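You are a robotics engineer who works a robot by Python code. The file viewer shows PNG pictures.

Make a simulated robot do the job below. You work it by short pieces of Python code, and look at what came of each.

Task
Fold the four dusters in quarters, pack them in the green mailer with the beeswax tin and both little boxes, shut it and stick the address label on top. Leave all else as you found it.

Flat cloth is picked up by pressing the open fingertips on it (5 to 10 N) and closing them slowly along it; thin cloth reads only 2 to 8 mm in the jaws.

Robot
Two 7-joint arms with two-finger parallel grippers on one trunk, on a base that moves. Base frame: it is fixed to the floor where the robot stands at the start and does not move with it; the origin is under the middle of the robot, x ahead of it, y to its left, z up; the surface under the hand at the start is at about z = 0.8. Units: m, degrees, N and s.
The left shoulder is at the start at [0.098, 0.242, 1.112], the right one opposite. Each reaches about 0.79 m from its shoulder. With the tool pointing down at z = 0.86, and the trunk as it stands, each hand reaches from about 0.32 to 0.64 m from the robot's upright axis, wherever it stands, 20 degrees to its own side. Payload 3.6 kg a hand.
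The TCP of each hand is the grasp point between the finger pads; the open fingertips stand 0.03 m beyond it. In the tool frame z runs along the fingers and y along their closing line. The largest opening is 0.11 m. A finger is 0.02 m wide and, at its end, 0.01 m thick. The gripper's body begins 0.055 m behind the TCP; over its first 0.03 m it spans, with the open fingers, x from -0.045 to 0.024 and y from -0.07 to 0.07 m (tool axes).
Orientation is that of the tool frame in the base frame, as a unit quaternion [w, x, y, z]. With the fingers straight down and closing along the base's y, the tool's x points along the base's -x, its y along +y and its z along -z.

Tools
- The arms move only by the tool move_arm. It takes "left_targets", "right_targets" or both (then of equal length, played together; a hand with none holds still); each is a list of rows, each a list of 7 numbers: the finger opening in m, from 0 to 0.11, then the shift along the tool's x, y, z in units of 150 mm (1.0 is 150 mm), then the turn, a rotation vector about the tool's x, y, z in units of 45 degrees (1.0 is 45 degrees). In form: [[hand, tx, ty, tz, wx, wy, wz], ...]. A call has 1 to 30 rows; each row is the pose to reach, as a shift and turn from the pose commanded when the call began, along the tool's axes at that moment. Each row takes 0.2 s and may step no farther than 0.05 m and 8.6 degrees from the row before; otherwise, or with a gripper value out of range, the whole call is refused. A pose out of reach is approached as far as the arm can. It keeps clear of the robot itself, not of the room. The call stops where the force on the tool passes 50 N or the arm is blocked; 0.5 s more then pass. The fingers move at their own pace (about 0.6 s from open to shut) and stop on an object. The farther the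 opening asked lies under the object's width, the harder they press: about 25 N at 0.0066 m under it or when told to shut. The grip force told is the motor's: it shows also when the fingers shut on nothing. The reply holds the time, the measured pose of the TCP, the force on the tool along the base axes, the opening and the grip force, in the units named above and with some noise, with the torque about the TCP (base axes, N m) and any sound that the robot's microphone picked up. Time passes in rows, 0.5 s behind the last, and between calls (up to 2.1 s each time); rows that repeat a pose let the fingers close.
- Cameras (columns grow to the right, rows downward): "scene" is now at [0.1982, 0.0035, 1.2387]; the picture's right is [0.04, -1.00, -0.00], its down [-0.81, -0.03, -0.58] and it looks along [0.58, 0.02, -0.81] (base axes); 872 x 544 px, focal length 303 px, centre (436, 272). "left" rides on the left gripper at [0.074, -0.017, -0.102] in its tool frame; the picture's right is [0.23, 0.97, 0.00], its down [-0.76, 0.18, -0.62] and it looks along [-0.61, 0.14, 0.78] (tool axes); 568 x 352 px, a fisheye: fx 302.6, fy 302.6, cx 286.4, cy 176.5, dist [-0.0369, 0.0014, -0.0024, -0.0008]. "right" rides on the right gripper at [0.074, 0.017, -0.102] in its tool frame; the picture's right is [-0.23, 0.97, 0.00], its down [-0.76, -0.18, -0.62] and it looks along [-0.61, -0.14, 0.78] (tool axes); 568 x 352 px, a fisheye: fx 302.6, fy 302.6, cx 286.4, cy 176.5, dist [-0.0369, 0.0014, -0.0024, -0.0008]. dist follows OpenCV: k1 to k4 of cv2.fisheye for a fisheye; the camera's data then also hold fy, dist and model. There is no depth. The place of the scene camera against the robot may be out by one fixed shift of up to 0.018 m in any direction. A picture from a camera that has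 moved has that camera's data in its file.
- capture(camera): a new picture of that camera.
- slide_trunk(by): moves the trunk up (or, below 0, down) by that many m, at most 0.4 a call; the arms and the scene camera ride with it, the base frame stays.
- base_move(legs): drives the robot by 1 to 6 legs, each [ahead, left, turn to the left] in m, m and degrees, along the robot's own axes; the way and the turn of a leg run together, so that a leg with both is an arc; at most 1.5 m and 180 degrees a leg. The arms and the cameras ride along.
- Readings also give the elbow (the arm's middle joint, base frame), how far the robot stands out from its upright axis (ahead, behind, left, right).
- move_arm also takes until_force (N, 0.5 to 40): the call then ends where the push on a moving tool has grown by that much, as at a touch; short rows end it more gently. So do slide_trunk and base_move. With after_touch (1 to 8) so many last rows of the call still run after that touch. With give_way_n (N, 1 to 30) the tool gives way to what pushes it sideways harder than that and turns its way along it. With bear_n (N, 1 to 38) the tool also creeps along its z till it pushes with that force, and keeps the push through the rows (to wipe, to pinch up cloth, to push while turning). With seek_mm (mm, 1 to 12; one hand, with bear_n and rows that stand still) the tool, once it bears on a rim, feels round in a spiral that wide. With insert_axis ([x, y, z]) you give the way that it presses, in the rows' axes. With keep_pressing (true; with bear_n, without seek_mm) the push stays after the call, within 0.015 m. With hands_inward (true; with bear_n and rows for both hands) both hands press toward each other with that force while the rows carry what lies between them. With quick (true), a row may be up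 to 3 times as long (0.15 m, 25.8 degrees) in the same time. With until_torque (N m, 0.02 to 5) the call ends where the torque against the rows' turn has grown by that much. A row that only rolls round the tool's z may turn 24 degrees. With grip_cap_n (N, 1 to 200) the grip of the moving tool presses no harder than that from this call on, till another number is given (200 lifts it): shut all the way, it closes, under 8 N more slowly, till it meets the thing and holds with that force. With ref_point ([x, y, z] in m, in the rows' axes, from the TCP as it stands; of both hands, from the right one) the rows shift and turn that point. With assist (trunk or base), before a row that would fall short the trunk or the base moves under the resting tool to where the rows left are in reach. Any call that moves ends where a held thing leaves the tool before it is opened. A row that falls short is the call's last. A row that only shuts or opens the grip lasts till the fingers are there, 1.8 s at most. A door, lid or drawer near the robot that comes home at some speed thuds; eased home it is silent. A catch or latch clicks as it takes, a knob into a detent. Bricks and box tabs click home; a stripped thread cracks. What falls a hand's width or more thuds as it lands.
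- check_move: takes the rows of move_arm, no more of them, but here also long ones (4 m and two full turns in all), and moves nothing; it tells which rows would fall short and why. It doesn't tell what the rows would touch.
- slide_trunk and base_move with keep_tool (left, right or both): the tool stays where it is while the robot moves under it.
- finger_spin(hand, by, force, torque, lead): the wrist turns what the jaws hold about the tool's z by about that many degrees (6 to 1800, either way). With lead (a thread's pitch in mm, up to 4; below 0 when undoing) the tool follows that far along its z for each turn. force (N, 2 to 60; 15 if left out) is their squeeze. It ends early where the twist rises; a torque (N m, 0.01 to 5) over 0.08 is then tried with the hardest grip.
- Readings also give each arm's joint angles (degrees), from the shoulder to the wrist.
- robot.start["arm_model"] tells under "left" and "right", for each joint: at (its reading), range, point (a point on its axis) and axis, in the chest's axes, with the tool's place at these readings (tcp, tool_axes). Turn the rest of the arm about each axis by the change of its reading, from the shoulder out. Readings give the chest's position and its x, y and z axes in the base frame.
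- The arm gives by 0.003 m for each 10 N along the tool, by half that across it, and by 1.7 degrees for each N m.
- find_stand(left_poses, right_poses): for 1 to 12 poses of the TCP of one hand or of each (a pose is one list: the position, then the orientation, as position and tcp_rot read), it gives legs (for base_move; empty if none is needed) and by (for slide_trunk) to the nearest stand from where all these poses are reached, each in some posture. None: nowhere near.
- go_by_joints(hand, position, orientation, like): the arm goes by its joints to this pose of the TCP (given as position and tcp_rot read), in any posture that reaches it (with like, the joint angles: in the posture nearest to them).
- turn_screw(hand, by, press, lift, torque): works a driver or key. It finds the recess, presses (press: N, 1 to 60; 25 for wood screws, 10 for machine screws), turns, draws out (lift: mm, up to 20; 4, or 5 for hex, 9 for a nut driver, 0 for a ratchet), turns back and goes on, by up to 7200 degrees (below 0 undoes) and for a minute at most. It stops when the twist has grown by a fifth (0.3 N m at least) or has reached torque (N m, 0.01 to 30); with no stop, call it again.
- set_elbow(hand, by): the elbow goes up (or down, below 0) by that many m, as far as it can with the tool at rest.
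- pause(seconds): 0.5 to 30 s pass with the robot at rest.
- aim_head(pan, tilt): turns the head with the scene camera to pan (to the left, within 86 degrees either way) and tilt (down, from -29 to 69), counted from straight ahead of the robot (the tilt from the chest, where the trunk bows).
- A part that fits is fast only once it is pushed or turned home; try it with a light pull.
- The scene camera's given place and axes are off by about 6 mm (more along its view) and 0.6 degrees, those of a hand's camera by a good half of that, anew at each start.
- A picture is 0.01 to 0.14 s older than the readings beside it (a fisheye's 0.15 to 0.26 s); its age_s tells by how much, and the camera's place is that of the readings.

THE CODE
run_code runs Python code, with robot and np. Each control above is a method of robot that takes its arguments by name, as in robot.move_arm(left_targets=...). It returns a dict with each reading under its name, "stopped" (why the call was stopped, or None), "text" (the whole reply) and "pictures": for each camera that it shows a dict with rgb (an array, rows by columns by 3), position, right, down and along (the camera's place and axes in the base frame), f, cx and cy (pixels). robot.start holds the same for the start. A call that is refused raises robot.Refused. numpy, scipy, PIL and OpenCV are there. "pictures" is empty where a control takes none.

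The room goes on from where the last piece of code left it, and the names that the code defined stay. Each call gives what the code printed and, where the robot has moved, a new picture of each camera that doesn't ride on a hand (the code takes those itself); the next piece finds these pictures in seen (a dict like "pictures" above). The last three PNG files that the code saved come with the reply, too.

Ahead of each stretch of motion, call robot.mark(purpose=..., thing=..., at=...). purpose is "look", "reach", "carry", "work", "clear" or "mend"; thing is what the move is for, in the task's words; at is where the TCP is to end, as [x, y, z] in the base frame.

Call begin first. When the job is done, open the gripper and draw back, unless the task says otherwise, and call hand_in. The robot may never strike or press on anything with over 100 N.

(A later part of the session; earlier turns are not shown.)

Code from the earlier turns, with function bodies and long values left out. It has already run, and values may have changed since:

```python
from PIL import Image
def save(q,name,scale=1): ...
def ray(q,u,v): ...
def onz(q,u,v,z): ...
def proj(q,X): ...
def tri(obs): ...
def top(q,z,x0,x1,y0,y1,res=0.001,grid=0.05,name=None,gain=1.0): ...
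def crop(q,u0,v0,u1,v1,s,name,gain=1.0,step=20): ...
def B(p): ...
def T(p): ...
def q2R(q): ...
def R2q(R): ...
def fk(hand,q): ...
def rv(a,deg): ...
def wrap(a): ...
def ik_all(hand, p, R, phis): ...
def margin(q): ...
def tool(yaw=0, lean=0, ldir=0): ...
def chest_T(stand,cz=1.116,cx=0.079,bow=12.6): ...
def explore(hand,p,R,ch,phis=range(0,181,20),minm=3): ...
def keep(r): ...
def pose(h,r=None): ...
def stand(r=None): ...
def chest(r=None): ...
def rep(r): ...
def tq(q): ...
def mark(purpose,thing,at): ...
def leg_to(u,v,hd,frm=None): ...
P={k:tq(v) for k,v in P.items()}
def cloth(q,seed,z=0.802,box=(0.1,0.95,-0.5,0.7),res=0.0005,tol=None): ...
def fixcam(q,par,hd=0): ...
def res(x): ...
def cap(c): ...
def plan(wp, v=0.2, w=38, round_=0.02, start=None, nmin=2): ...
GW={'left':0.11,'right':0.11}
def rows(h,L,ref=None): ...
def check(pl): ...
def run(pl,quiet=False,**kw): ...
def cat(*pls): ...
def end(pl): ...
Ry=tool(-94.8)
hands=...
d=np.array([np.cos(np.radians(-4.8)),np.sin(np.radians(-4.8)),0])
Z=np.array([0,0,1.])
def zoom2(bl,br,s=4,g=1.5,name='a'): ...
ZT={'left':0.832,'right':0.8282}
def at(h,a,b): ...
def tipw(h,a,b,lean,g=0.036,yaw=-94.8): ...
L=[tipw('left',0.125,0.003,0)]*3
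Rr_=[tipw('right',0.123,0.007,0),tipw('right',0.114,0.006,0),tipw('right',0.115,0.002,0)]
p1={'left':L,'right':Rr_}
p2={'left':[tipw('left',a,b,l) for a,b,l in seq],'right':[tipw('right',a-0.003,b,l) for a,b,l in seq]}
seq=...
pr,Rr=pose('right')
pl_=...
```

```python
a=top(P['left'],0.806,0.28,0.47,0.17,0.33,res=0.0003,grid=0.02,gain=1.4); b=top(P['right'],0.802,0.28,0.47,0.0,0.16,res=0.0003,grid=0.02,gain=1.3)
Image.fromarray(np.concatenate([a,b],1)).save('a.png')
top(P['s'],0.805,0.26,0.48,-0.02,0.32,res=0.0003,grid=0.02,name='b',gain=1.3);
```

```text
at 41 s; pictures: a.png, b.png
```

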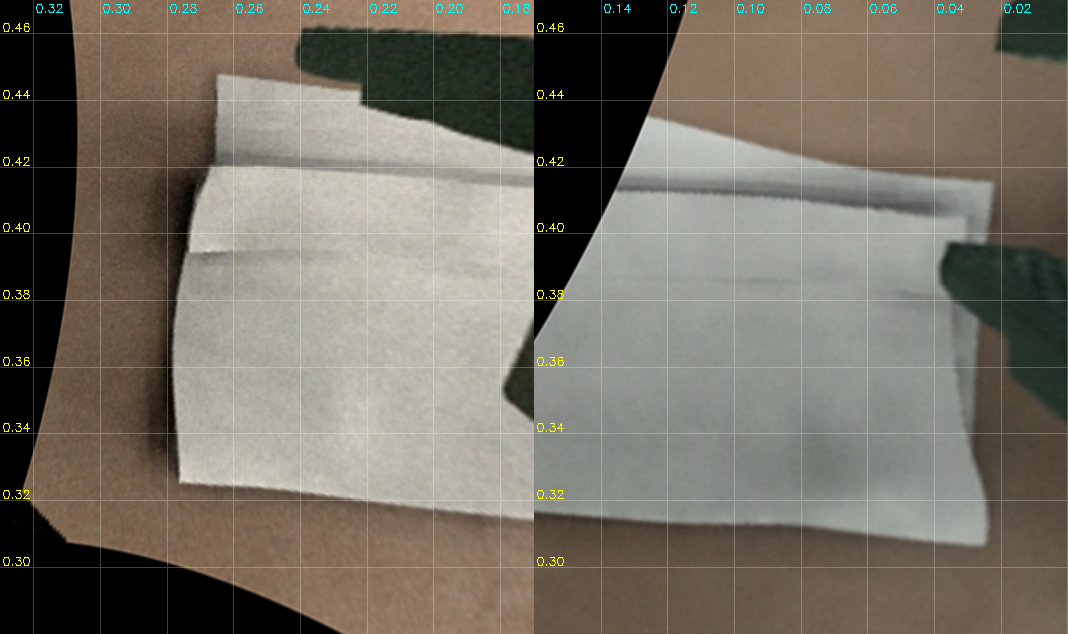

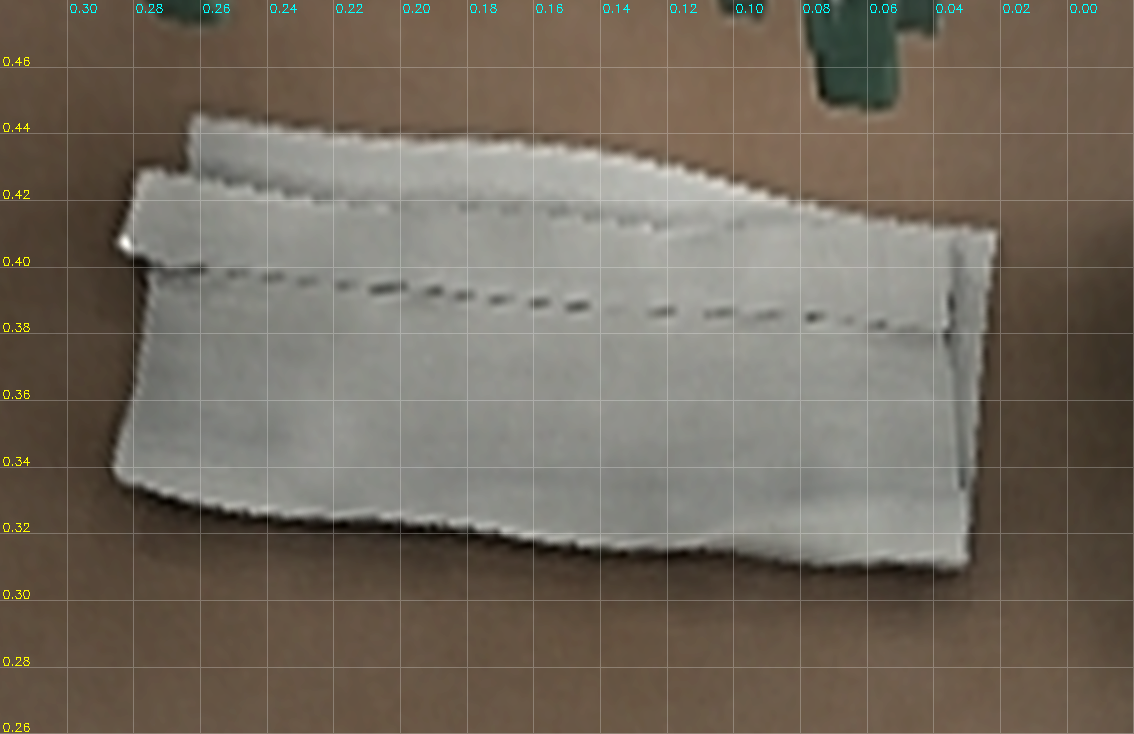

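```python
gp={'left':np.array([0.409,0.245,ZT['left']+0.003]),'right':np.array([0.397,0.066,ZT['right']+0.003])}
pl_=plan({h:[(gp[h]+Z*0.025,Ry,0.042),(gp[h],Ry,0.042)] for h in gp},v=0.1,round_=0.006)
pl_=cat(pl_,{h:[(gp[h],Ry,g) for g in (0.025,0.0)] for h in gp})
mark('mend','white duster',(gp['left']+gp['right'])/2)
run(pl_); hands()
```

```text
t 44.2 stopped None stand [-0.16   0.051  0.8  ] chest z 1.1368 out [0.63, 0.28, 0.45, 0.3]
  L [0.409  0.2453 0.8344] z [ 0.  0. -1.] x [0.09 1.   0.  ] w 0.0026 g 24.9 F [-1.5  0.6  0.5] el [0.2  0.44 1.07] q [ 89  32 -91  80 110 -98 -17]
  R [0.397  0.0666 0.8315] z [-0. -0. -1.] x [ 0.09  1.   -0.  ] w 0.0029 g 24.6 F [0.6 0.2 0.2] el [ 0.24 -0.17  1.09] q [  94    2 -101   63 -118   92  -49]
  >> left joints allow a turn about the tool's z of: [160.0, -210.0]
  >> right joints allow a turn about the tool's z of: [240.0, -120.0]
at 44 s; pictures: scene, hands.png
```

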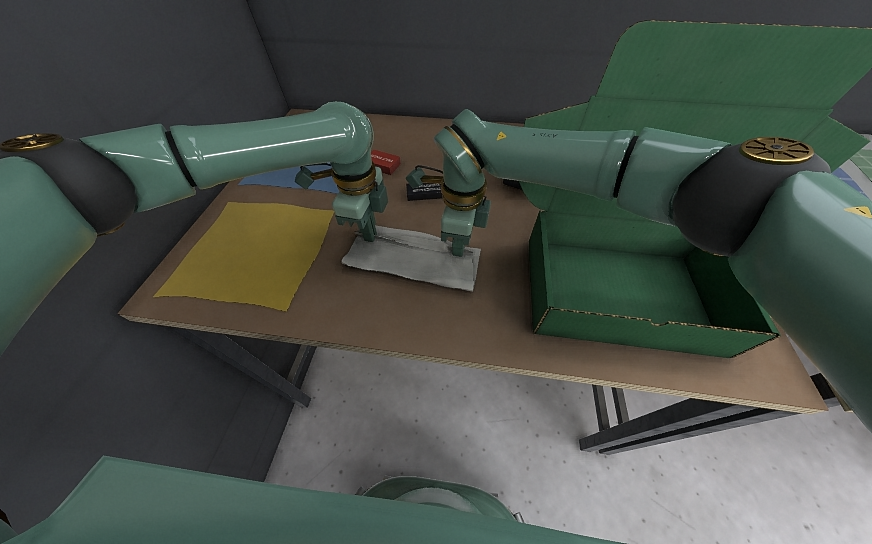

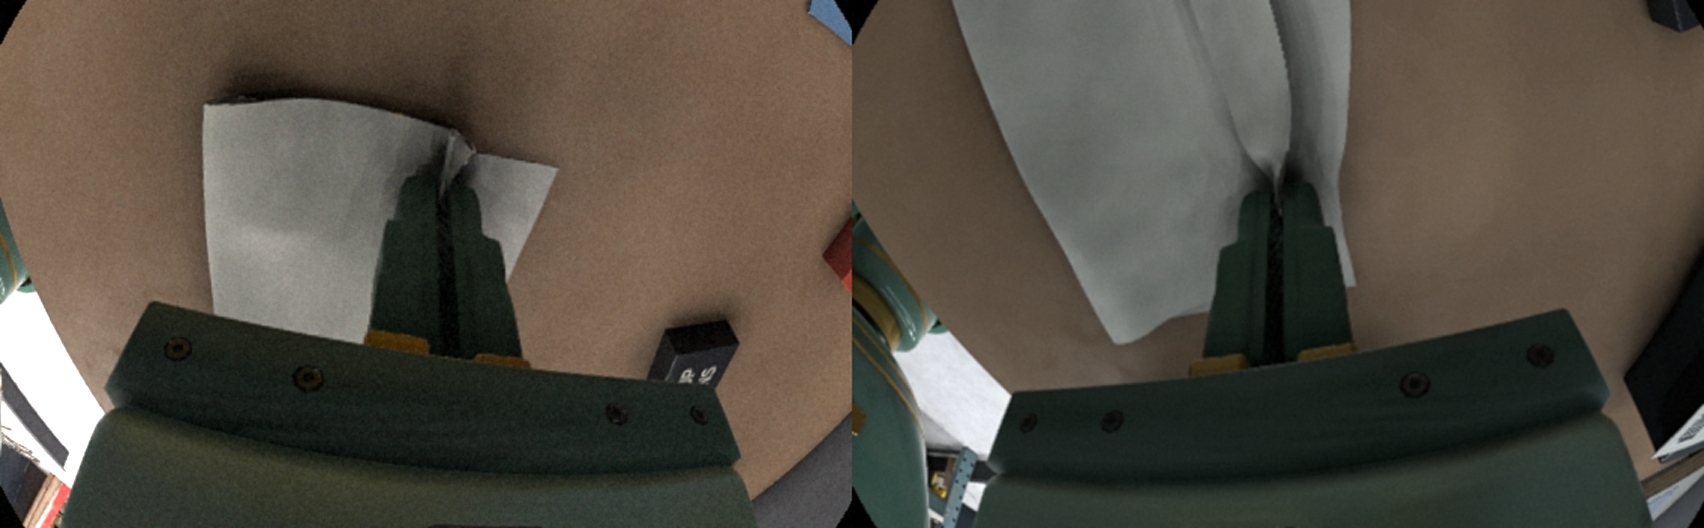

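```python
ends={'left':0.172,'right':0.180}
def arcp(h): 
    e=ends[h]; return [(gp[h]-d*a*e+Z*b,Ry,0) for a,b in [(0.12,0.04),(0.5,0.083),(0.82,0.052),(1.0,0.007)]]
pl_=plan({h:arcp(h) for h in gp},v=0.12,round_=0.008)
if check(pl_):
    mark('mend','white duster',(end(pl_)['left'][0]+end(pl_)['right'][0])/2)
    run(pl_); hands()
```

```text
check: 12 rows every row is in reach
t 47.1 stopped None stand [-0.16   0.051  0.8  ] chest z 1.1365 out [0.46, 0.28, 0.54, 0.32]
  L [0.2378 0.2594 0.8423] z [ 0. -0. -1.] x [ 0.09  1.   -0.  ] w 0.0026 g 24.7 F [-1.2  0.5  0.2] el [0.13 0.52 1.08] q [ 89  52 -97 126 104 -97   9]
  R [0.2172 0.0811 0.8371] z [ 0.  0. -1.] x [0.09 1.   0.  ] w 0.0029 g 24.5 F [ 0.3 -0.1  0.2] el [ 0.24 -0.2   1.09] q [  94    8 -102  107 -130   95  -13]
  >> left joints allow a turn about the tool's z of: [180.0, -160.0]
  >> right joints allow a turn about the tool's z of: [210.0, -170.0]
at 47 s; pictures: scene, hands.png
```

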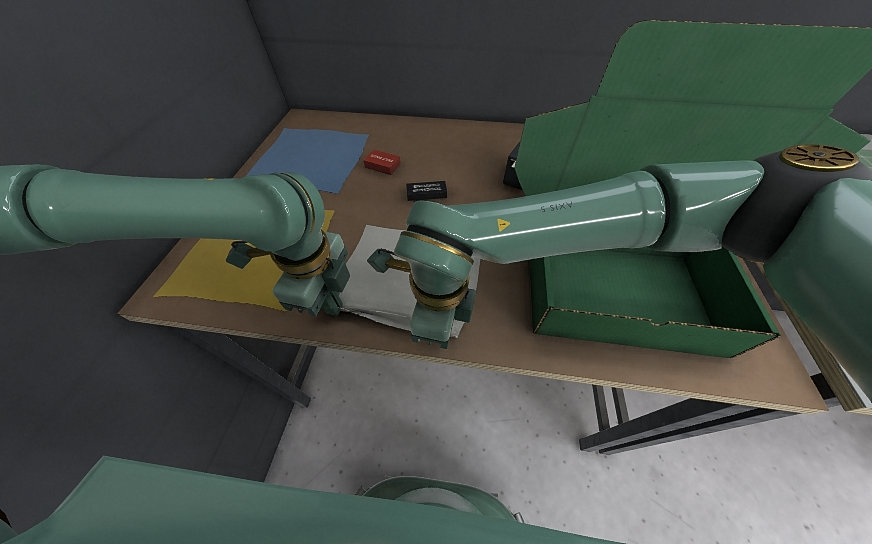

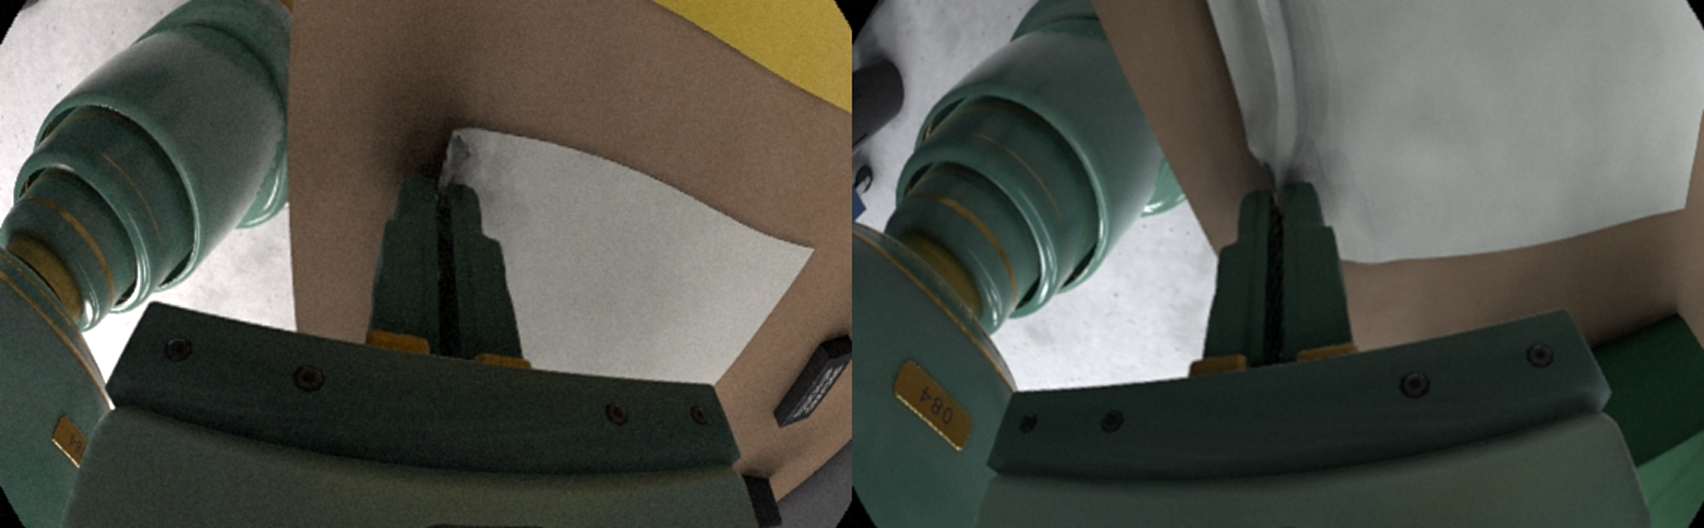

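```python
fl=onz(P['left'],812/1.5,247/1.5,0.803); fr=onz(P['right'],(1684-852)/1.5,210/1.5,0.80); print(fl,fr)
e=(fl-fr); e[2]=0; e/=np.linalg.norm(e); d=np.array([e[1],-e[0],0]); yaw=np.degrees(np.arctan2(d[1],d[0])); print(yaw)
Ry=tool(-90+yaw)
gp={'left':fl-e*0.03-d*0.1245,'right':fr+e*0.03-d*0.1245}
for h in gp: gp[h][2]=ZT[h]
cur={h:pose(h) for h in gp}
p1={h:[(cur[h][0],cur[h][1],0.04)] for h in gp}
p2=plan({h:[(cur[h][0]+Z*0.03,None,0.04),(gp[h]+Z*0.04,Ry,0.04)] for h in gp},v=0.12,round_=0.008)
mark('reach','white duster',(gp['left']+gp['right'])/2+Z*0.04)
run(cat(p1,p2)); hands(); P['s']=cap('scene')
a=top(P['left'],0.803,0.14,0.47,0.15,0.35,res=0.0004,grid=0.02,gain=1.4); b=top(P['right'],0.80,0.14,0.47,0.0,0.2,res=0.0004,grid=0.02,gain=1.3)
Image.fromarray(np.concatenate([a,b],1)).save('a.png')
```

```text
[0.4397 0.2654 0.803 ] [0.4113 0.0231 0.8   ]
-6.68581307625655
t 49.9 stopped None stand [-0.16   0.051  0.8  ] chest z 1.1366 out [0.53, 0.28, 0.51, 0.33]
  L [0.3127 0.2499 0.872 ] z [-0.  0. -1.] x [0.11 0.99 0.  ] w 0.0398 g 0.1 F [-1.4  0.9 -0.3] el [0.16 0.5  1.1 ] q [  94   45  -93  110  113 -101    0]
  R [0.2917 0.0672 0.868 ] z [-0.  0. -1.] x [0.11 0.99 0.  ] w 0.0398 g 0.1 F [ 0.8 -0.1  0.2] el [ 0.24 -0.21  1.11] q [  98   11  -99   96 -124   96  -26]
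  >> left joints allow a turn about the tool's z of: [180.0, -180.0]
  >> right joints allow a turn about the tool's z of: [220.0, -150.0]
at 50 s; pictures: scene, hands.png, a.png
```

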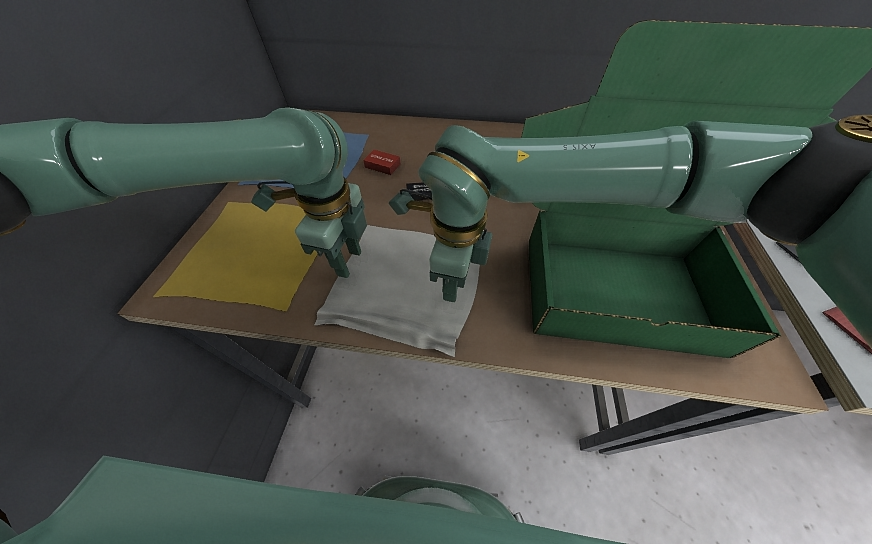

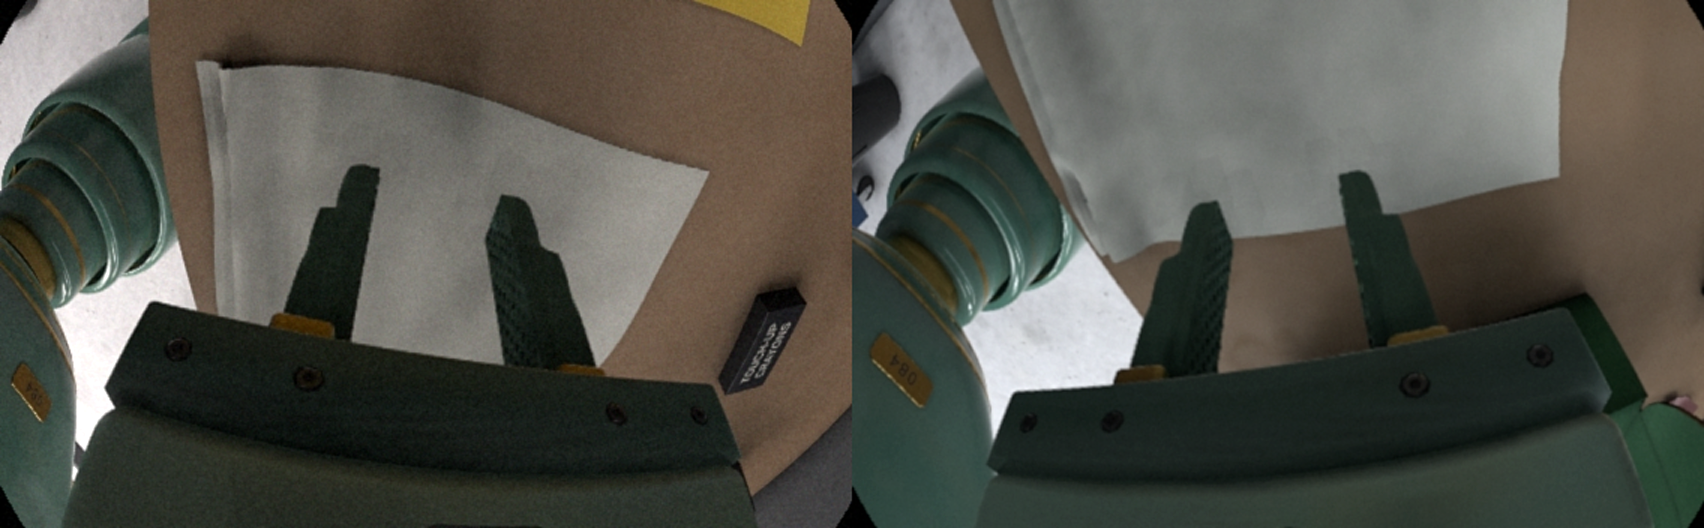

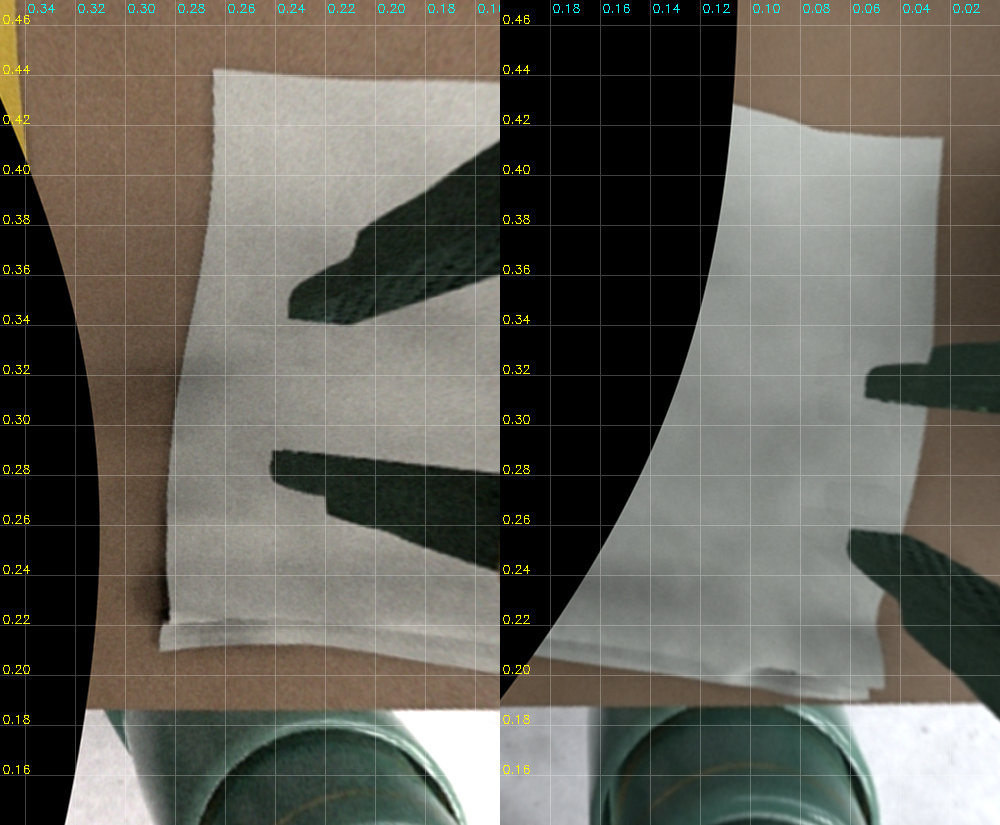

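```python
def pinch(gp,R,g,bear=7,above=0.006,nclose=6,approach=True):
    if approach: run(plan({h:[(gp[h]+Z*above,R[h] if isinstance(R,dict) else R,g)] for h in gp},v=0.1),quiet=True)
    rw=[[g,0,0,0,0,0,0]]*4+[[float(x),0.0007*(i%2*2-1),0,0,0,0,0] for i,x in enumerate(np.linspace(g,0,nclose+1)[1:])]
    r=robot.move_arm(**{h+'_targets':rw for h in gp},bear_n=bear)
    for h in gp: GW[h]=0
    return rep(r)
def tip2tcp(F,R): return np.array(F)-R[:,2]*0.03
gp={'left':np.array([0.318,0.250,ZT['left']]),'right':np.array([0.295,0.067,ZT['right']])}
mark('work','white duster',(gp['left']+gp['right'])/2)
pinch(gp,Ry,0.04)
hands()
```

```text
t 54.7 stopped None stand [-0.16   0.051  0.8  ] chest z 1.1368 out [0.54, 0.28, 0.5, 0.32]
  L [0.3179 0.2503 0.8318] z [ 0.  0. -1.] x [0.12 0.99 0.  ] w 0.0021 g 24.6 F [-0.1  0.7  5.1] el [0.16 0.49 1.08] q [ 88  43 -93 106 106 -97  -4]
  R [0.2943 0.0677 0.8282] z [ 0.01 -0.01 -1.  ] x [ 0.12  0.99 -0.  ] w 0.0021 g 25.4 F [-0.2 -0.9  8.5] el [ 0.24 -0.21  1.09] q [  94    9 -102   92 -126   93  -26]
  >> left joints allow a turn about the tool's z of: [170.0, -180.0]
  >> right joints allow a turn about the tool's z of: [220.0, -150.0]
at 55 s; pictures: scene, hands.png
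```

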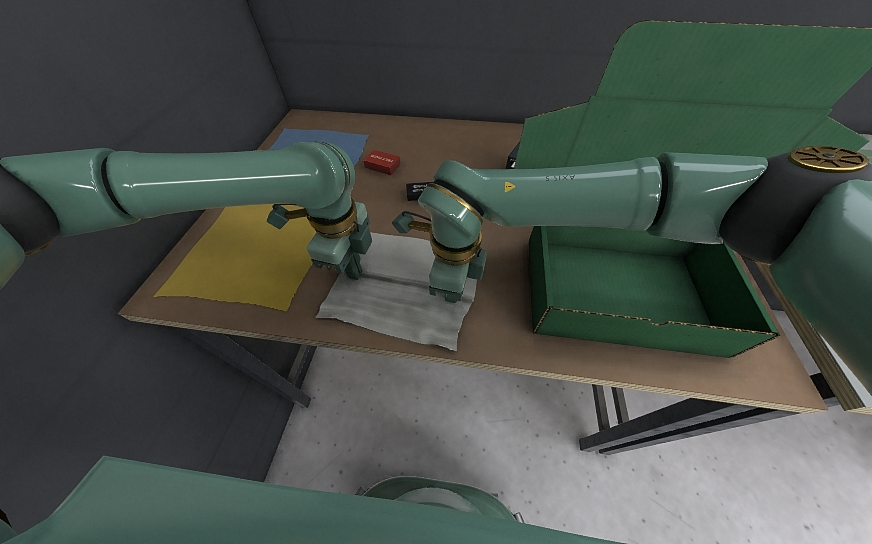

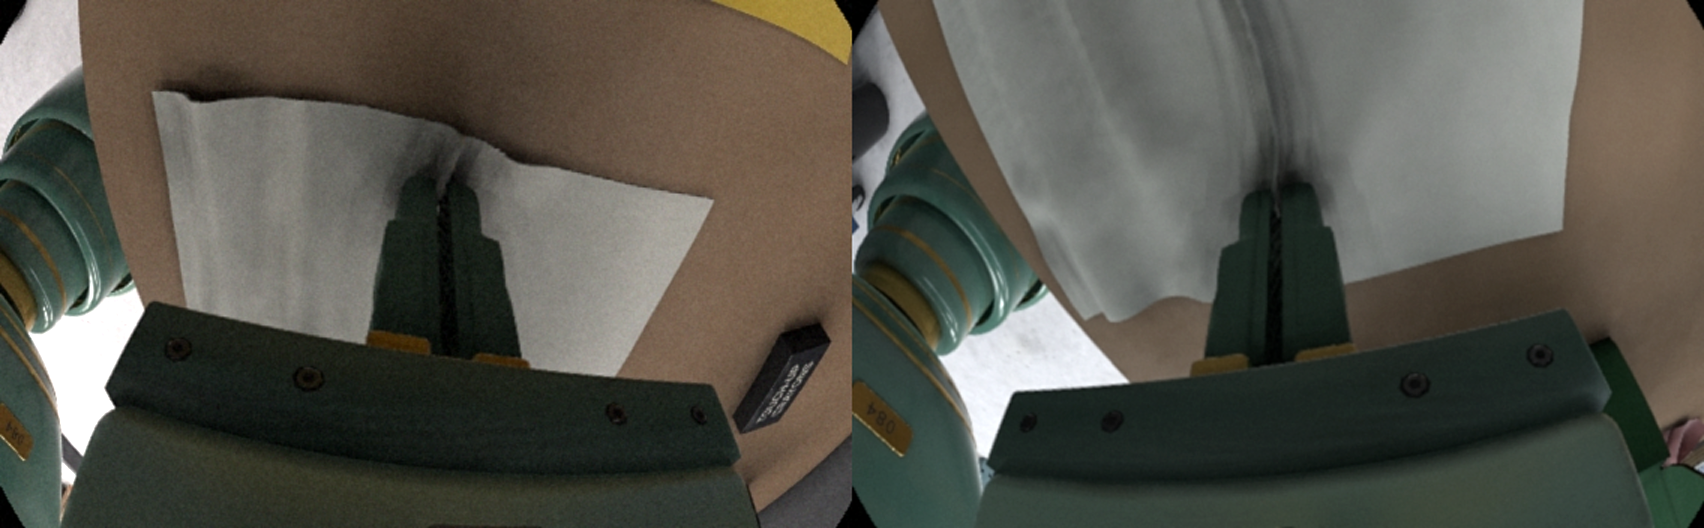

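```python
Rs=tool(-90)
tv={'left':0.254,'right':0.069}
pl_=plan({h:[(gp[h]+Z*0.06+[0.015,0,0],Ry,0),((0.395,tv[h],ZT[h]+0.14),Rs,0)] for h in gp},v=0.12,round_=0.02)
mark('work','white duster',(0.395,0.16,0.97))
run(pl_); hands(); P['s']=cap('scene')
crop(P['s'],300,150,520,320,5,'b',1.4,step=20)
```

```text
t 57.1 stopped None stand [-0.16   0.051  0.8  ] chest z 1.1369 out [0.61, 0.28, 0.47, 0.3]
  L [0.3953 0.2545 0.969 ] z [-0. -0. -1.] x [-0.  1. -0.] w 0.0021 g 24.6 F [-1.5  0.6 -0.6] el [0.19 0.46 1.15] q [ 105   37  -91   88  130 -112   -2]
  R [0.3959 0.0684 0.9652] z [-0.  0. -1.] x [0. 1. 0.] w 0.0021 g 24.8 F [ 0.5 -0.2  0. ] el [ 0.24 -0.18  1.17] q [ 109    4  -98   68 -112  103  -58]
  >> left joints allow a turn about the tool's z of: [200.0, -200.0]
  >> right joints allow a turn about the tool's z of: [250.0, -110.0]
at 58 s; pictures: scene, hands.png, b.png
```

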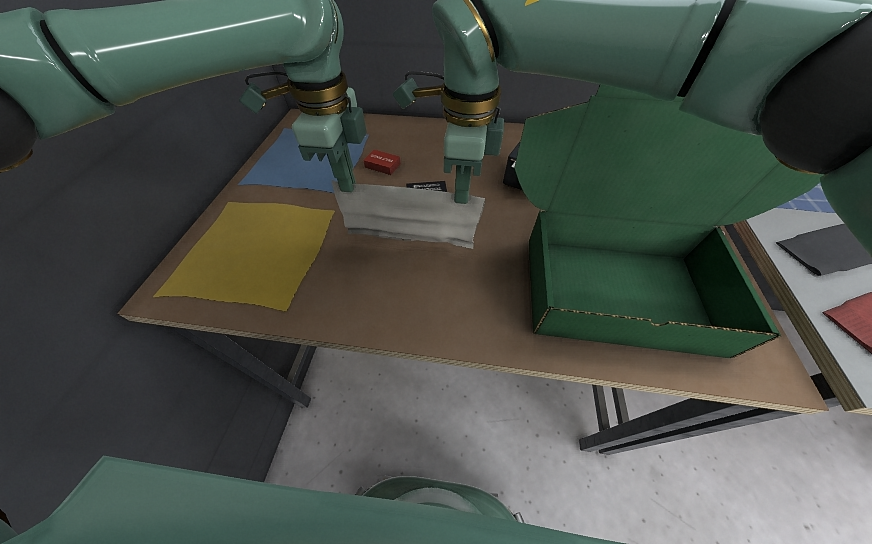

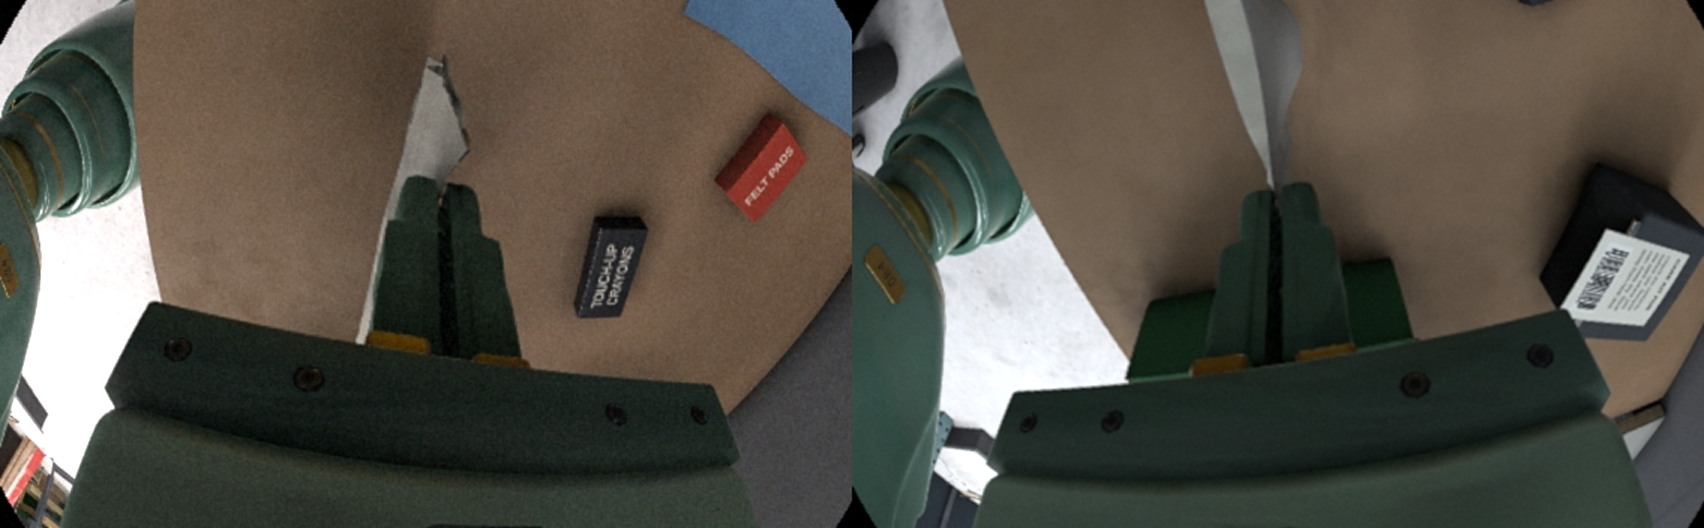

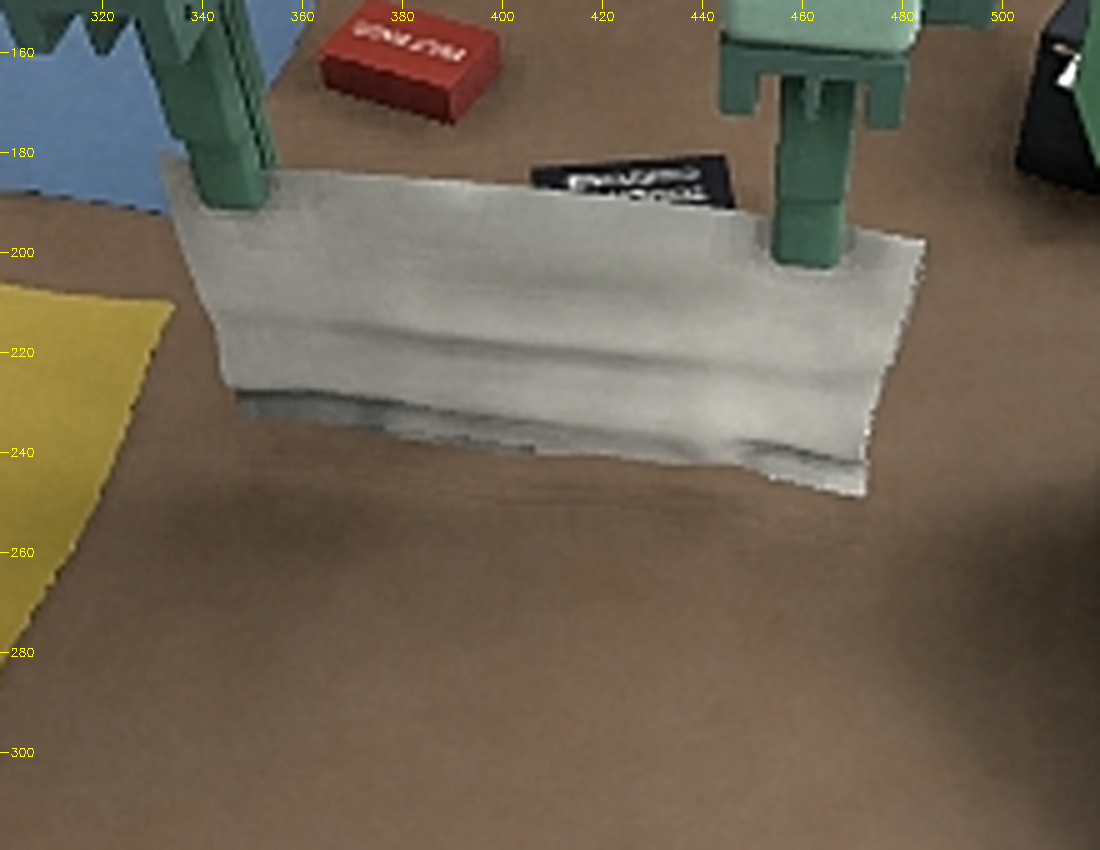

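```python
def tipz(h): return ZT[h]-0.03
def lay1(a0,tv,sgn=-1,lean=18,yaw=-90):
    prof=[(0.018,0.119,0),(0.05,0.10,4),(0.087,0.066,10),(0.113,0.032,15),(0.127,0.010,lean)]
    wp={}
    for h in tv:
        wp[h]=[]
        for a,b,l in prof:
            R=tool(yaw,l,0 if sgn<0 else 180); wp[h].append((tip2tcp((a0+sgn*a,tv[h],tipz(h)+b),R),R,0))
    return plan(wp,v=0.1,round_=0.008)
pl_=lay1(0.395,tv)
if check(pl_):
    mark('work','white duster',(0.26,0.16,0.84))
    run(pl_); hands(); P['s']=cap('scene')
```

```text
check: 12 rows every row is in reach
t 61.7 stopped None stand [-0.16   0.051  0.8  ] chest z 1.1362 out [0.46, 0.28, 0.54, 0.32]
  L [0.2588 0.2543 0.8405] z [ 0.31  0.   -0.95] x [-0.  1.  0.] w 0.0021 g 25.5 F [-1.6  0.7 -0.3] el [0.13 0.53 1.07] q [ 86  53 -97 132  80 -95  22]
  R [0.2581 0.0689 0.8362] z [ 0.31  0.   -0.95] x [-0.  1.  0.] w 0.0021 g 25.3 F [ 0.7 -0.1  0.2] el [ 0.25 -0.2   1.11] q [  98    8 -109  111 -146   94   -8]
  >> left joints allow a turn about the tool's z of: [200.0, -150.0]
  >> right joints allow a turn about the tool's z of: [190.0, -200.0]
at 62 s; pictures: scene, hands.png
```

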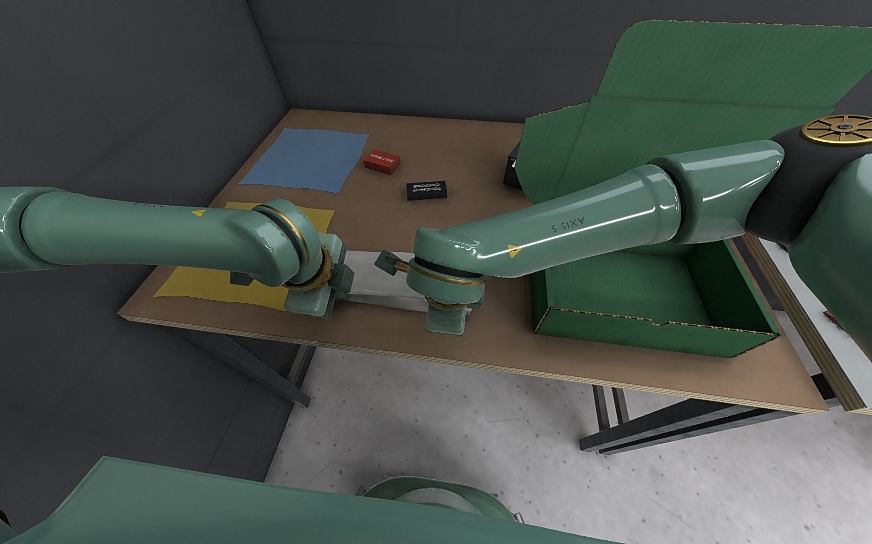

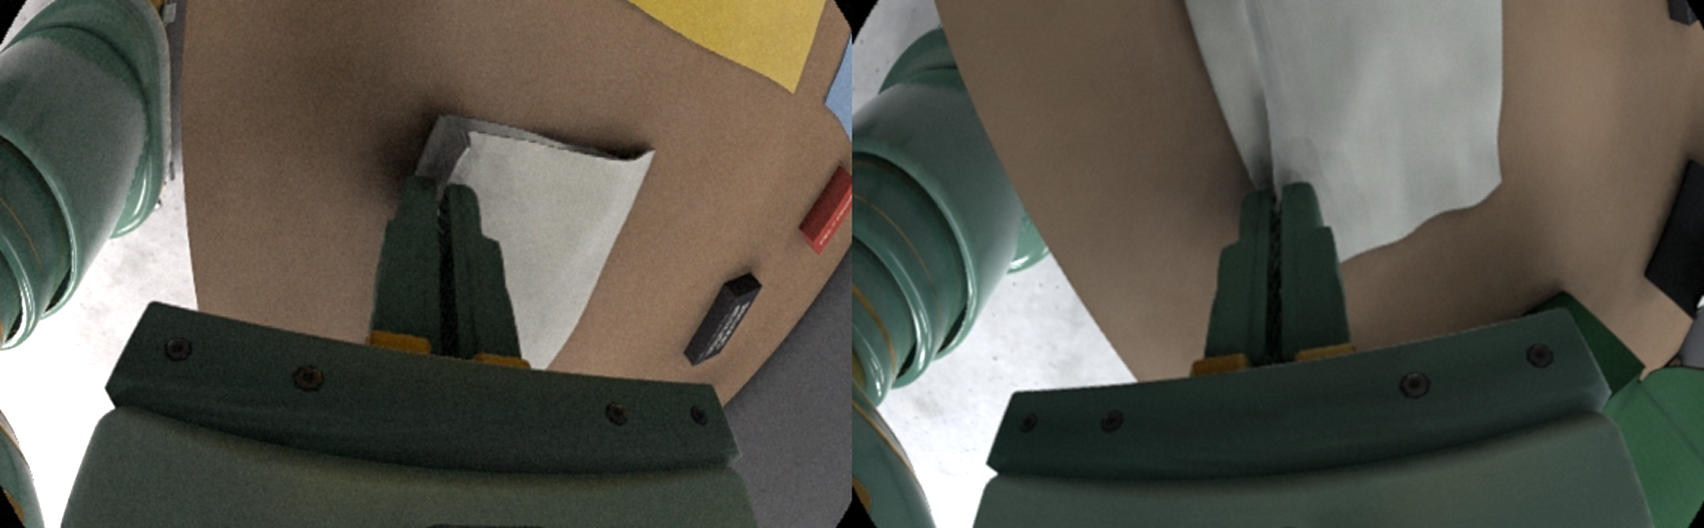

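```python
explore('left',(0.351,0.372,0.90),tool(-90),chest(),range(70,121,25))
explore('right',(0.31,0.16,0.83),tool(0),chest(),range(80,121,20))
explore('right',(0.35,-0.21,0.85),tool(0),chest(),range(80,121,20))
explore('right',(0.35,-0.10,1.07),tool(0),chest(),range(80,141,20))
cur={h:pose(h) for h in gp}
p1={h:[(cur[h][0]+Z*0.002,cur[h][1],0.03)] for h in gp}
p2=plan({'left':[(cur['left'][0]+[-0.006,0,0.035],None,0.03),((0.30,0.33,0.91),tool(-90,8,0),0.11),((0.351,0.372,0.90),tool(-90),0.11)],
         'right':[(cur['right'][0]+[-0.006,0,0.035],None,0.03),((0.28,0.09,0.92),tool(-60,8,0),0.045),((0.315,0.158,0.90),tool(0),0.045)]},v=0.15,round_=0.015)
check(cat(p1,p2))
```

```text
70 [  72   53  -58   99 -150  125   85] m 14 elbow [0.11 0.53 1.04]
    70 [  72   53  -58   99  118 -125   -7] m 38 elbow [0.11 0.53 1.04]
    95 [ 104   57 -101   99 -120   97  102] m 44 elbow [0.12 0.54 1.13]
    95 [ 104   57 -101   99  119  -97  -18] m 44 elbow [0.12 0.54 1.13]
    120 [ 130   47 -138   99  -94   73  109] m 8 elbow [0.13 0.51 1.22]
    120 [ 130   47 -138   99  126  -73  -31] m 8 elbow [0.13 0.51 1.22]
    120 [-50 133  42  99 -94  73 109] m 14 elbow [0.13 0.51 1.22]
    120 [-50 133  42  99 126 -73 -31] m 14 elbow [0.13 0.51 1.22]
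    80 [  81   -8  -85   70 -147  110 -138] m 15 elbow [ 0.22 -0.11  1.03]
    80 [  81   -8  -85   70  104 -110  113] m 15 elbow [ 0.22 -0.11  1.03]
    100 [  92   -8 -100   70 -124   94 -128] m 14 elbow [ 0.23 -0.11  1.08]
    100 [  92   -8 -100   70  113  -94  108] m 14 elbow [ 0.23 -0.11  1.08]
    120 [ 103  -12 -115   70 -102   79 -123] m 11 elbow [ 0.23 -0.1   1.13]
    120 [ 103  -12 -115   70  123  -79  102] m 11 elbow [ 0.23 -0.1   1.13]
    80 [  77   50  -74  101 -141  109 -166] m 6 elbow [ 0.14 -0.41  1.05]
    80 [  77   50  -74  101  110 -109   84] m 42 elbow [ 0.14 -0.41  1.05]
    100 [ 100   51 -106  101 -120   88 -154] m 18 elbow [ 0.16 -0.41  1.12]
    100 [ 100   51 -106  101  112  -88   78] m 41 elbow [ 0.16 -0.41  1.12]
    120 [ 119   43 -133  101 -100   68 -148] m 13 elbow [ 0.17 -0.38  1.19]
    120 [ 119   43 -133  101  117  -68   70] m 13 elbow [ 0.17 -0.38  1.19]
    120 [ -61  137   47  101 -100   68 -148] m 5 elbow [ 0.17 -0.38  1.19]
    120 [-61 137  47 101 117 -68  70] m 5 elbow [ 0.17 -0.38  1.19]
    80 [ 105   33  -71   96  151 -142  121] m 12 elbow [ 0.21 -0.33  1.16]
    100 [ 122   35  -95   96 -111  117 -157] m 15 elbow [ 0.19 -0.34  1.23]
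    100 [ 122   35  -95   96  147 -117  101] m 17 elbow [ 0.19 -0.34  1.23]
    120 [ 138   31 -118   96  -89   97 -154] m 18 elbow [ 0.17 -0.32  1.29]
    120 [ 138   31 -118   96  150  -97   85] m 13 elbow [ 0.17 -0.32  1.29]
    140 [ 151   22 -138   96  -67   82 -157] m 9 elbow [ 0.14 -0.28  1.34]
    140 [ 151   22 -138   96  159  -82   69] m 4 elbow [ 0.14 -0.28  1.34]
check: 16 rows every row is in reach
at 62 s; pictures: scene
```

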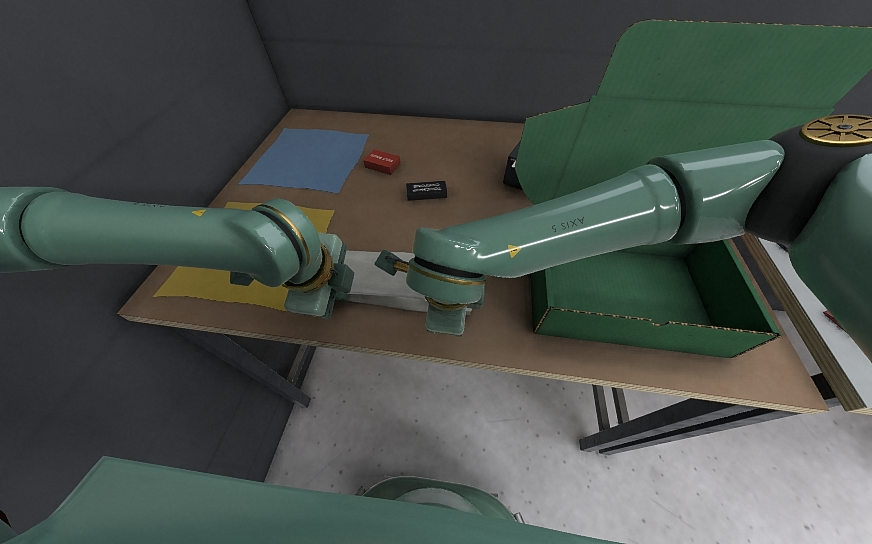

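```python
p2=plan({'left':[(cur['left'][0]+[-0.004,0,0.035],None,0.03),((0.33,0.30,0.91),tool(-90,4,0),0.11),((0.351,0.372,0.90),tool(-90),0.11)],
         'right':[(cur['right'][0]+[-0.004,0,0.035],None,0.03),((0.28,0.09,0.92),tool(-60,8,0),0.045),((0.315,0.158,0.90),tool(0),0.045)]},v=0.15,round_=0.015)
mark('reach','white duster',(0.315,0.158,0.90))
run(cat(p1,p2)); hands(); P['s']=cap('scene')
a=top(P['s'],0.803,0.2,0.44,0.0,0.32,res=0.0004,grid=0.02,gain=1.3); b=top(P['right'],0.802,0.2,0.44,0.0,0.32,res=0.0004,grid=0.02,gain=1.3)
Image.fromarray(np.concatenate([a,b],1)).save('a.png')
```

```text
t 65.4 stopped None stand [-0.16   0.051  0.8  ] chest z 1.1362 out [0.58, 0.28, 0.56, 0.3]
  L [0.3512 0.3728 0.8994] z [ 0.01 -0.   -1.  ] x [ 0.  1. -0.] w 0.11 g 0.1 F [-1.4  0.6  0. ] el [0.12 0.54 1.11] q [  95   57  -90  100  118 -103  -16]
  R [0.3152 0.1574 0.9   ] z [ 0.  0. -1.] x [-1.  0.  0.] w 0.045 g 0.0 F [-0.4 -0.3  0.5] el [ 0.24 -0.11  1.16] q [ 108   -8 -107   73 -104   89 -126]
  >> left joints allow a turn about the tool's z of: [160.0, -200.0]
  >> right joints allow a turn about the tool's z of: [320.0, -40.0]
at 65 s; pictures: scene, hands.png, a.png
```

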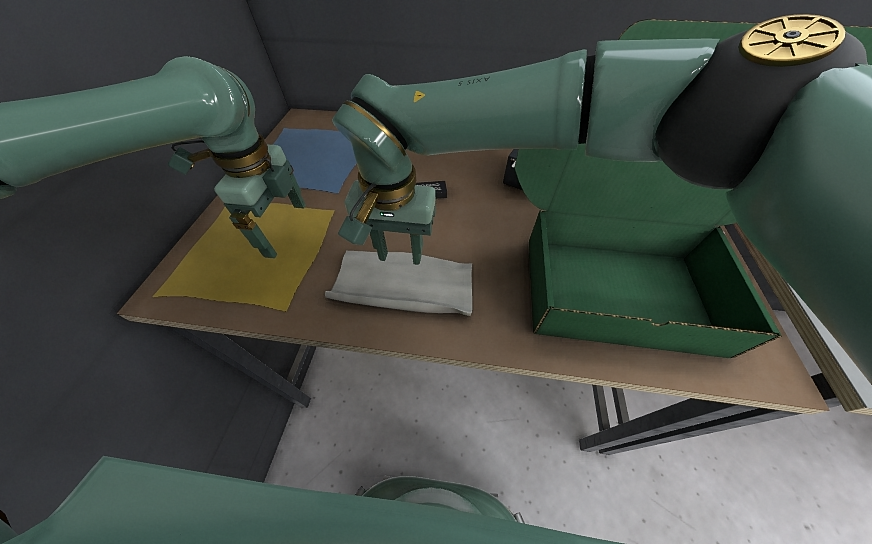

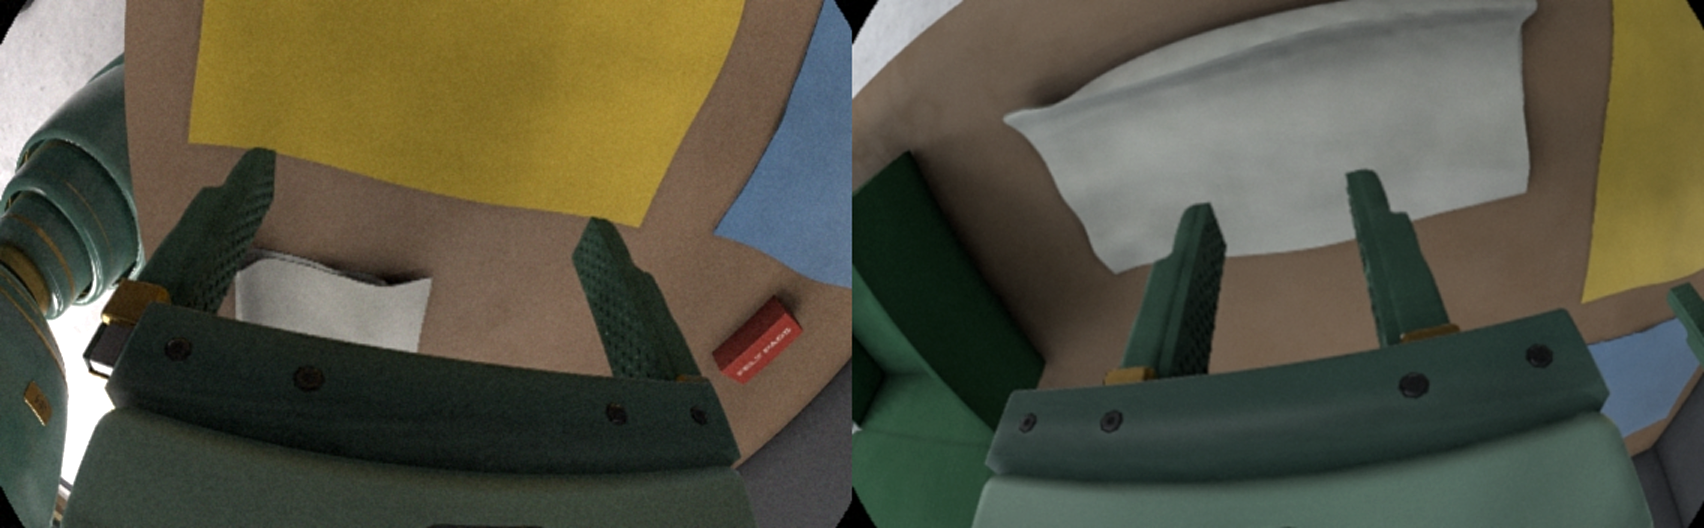

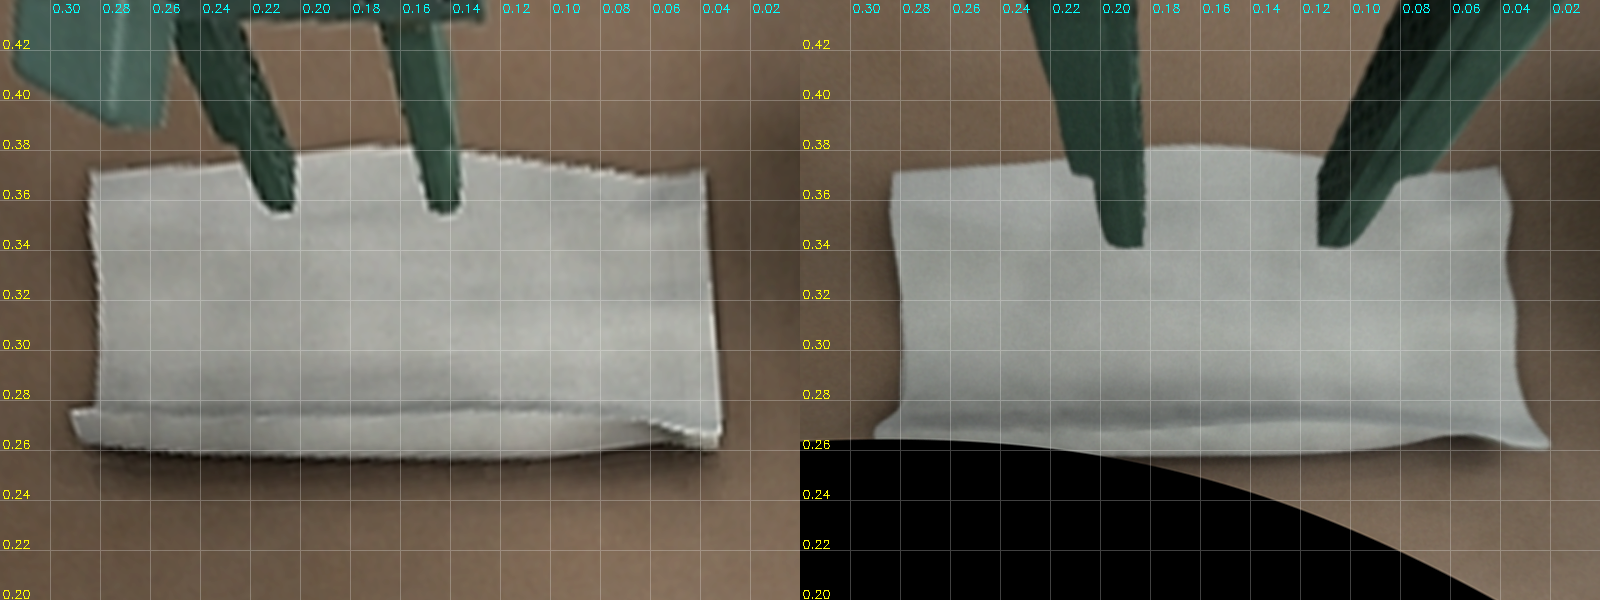

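```python
g2=np.array([0.311,0.159,ZT['right']+0.002])
mark('work','white duster',g2)
pinch({'right':g2},tool(0),0.045,above=0.007)
hands()
```

```text
t 70.1 stopped None stand [-0.16   0.051  0.8  ] chest z 1.1362 out [0.58, 0.28, 0.56, 0.3]
  L [0.3509 0.3725 0.8997] z [ 0.01 -0.   -1.  ] x [ 0.  1. -0.] w 0.11 g 0.0 F [-1.4  0.7  0. ] el [0.12 0.54 1.11] q [  95   57  -90  100  118 -103  -16]
  R [0.3109 0.1597 0.8292] z [ 0.  0. -1.] x [-1.  0. -0.] w 0.0094 g 24.9 F [ 0.9 -0.9  6.7] el [ 0.23 -0.1   1.12] q [ 100  -10 -112   70 -107   82 -124]
  >> right joints allow a turn about the tool's z of: [320.0, -50.0]
at 70 s; pictures: scene, hands.png
```

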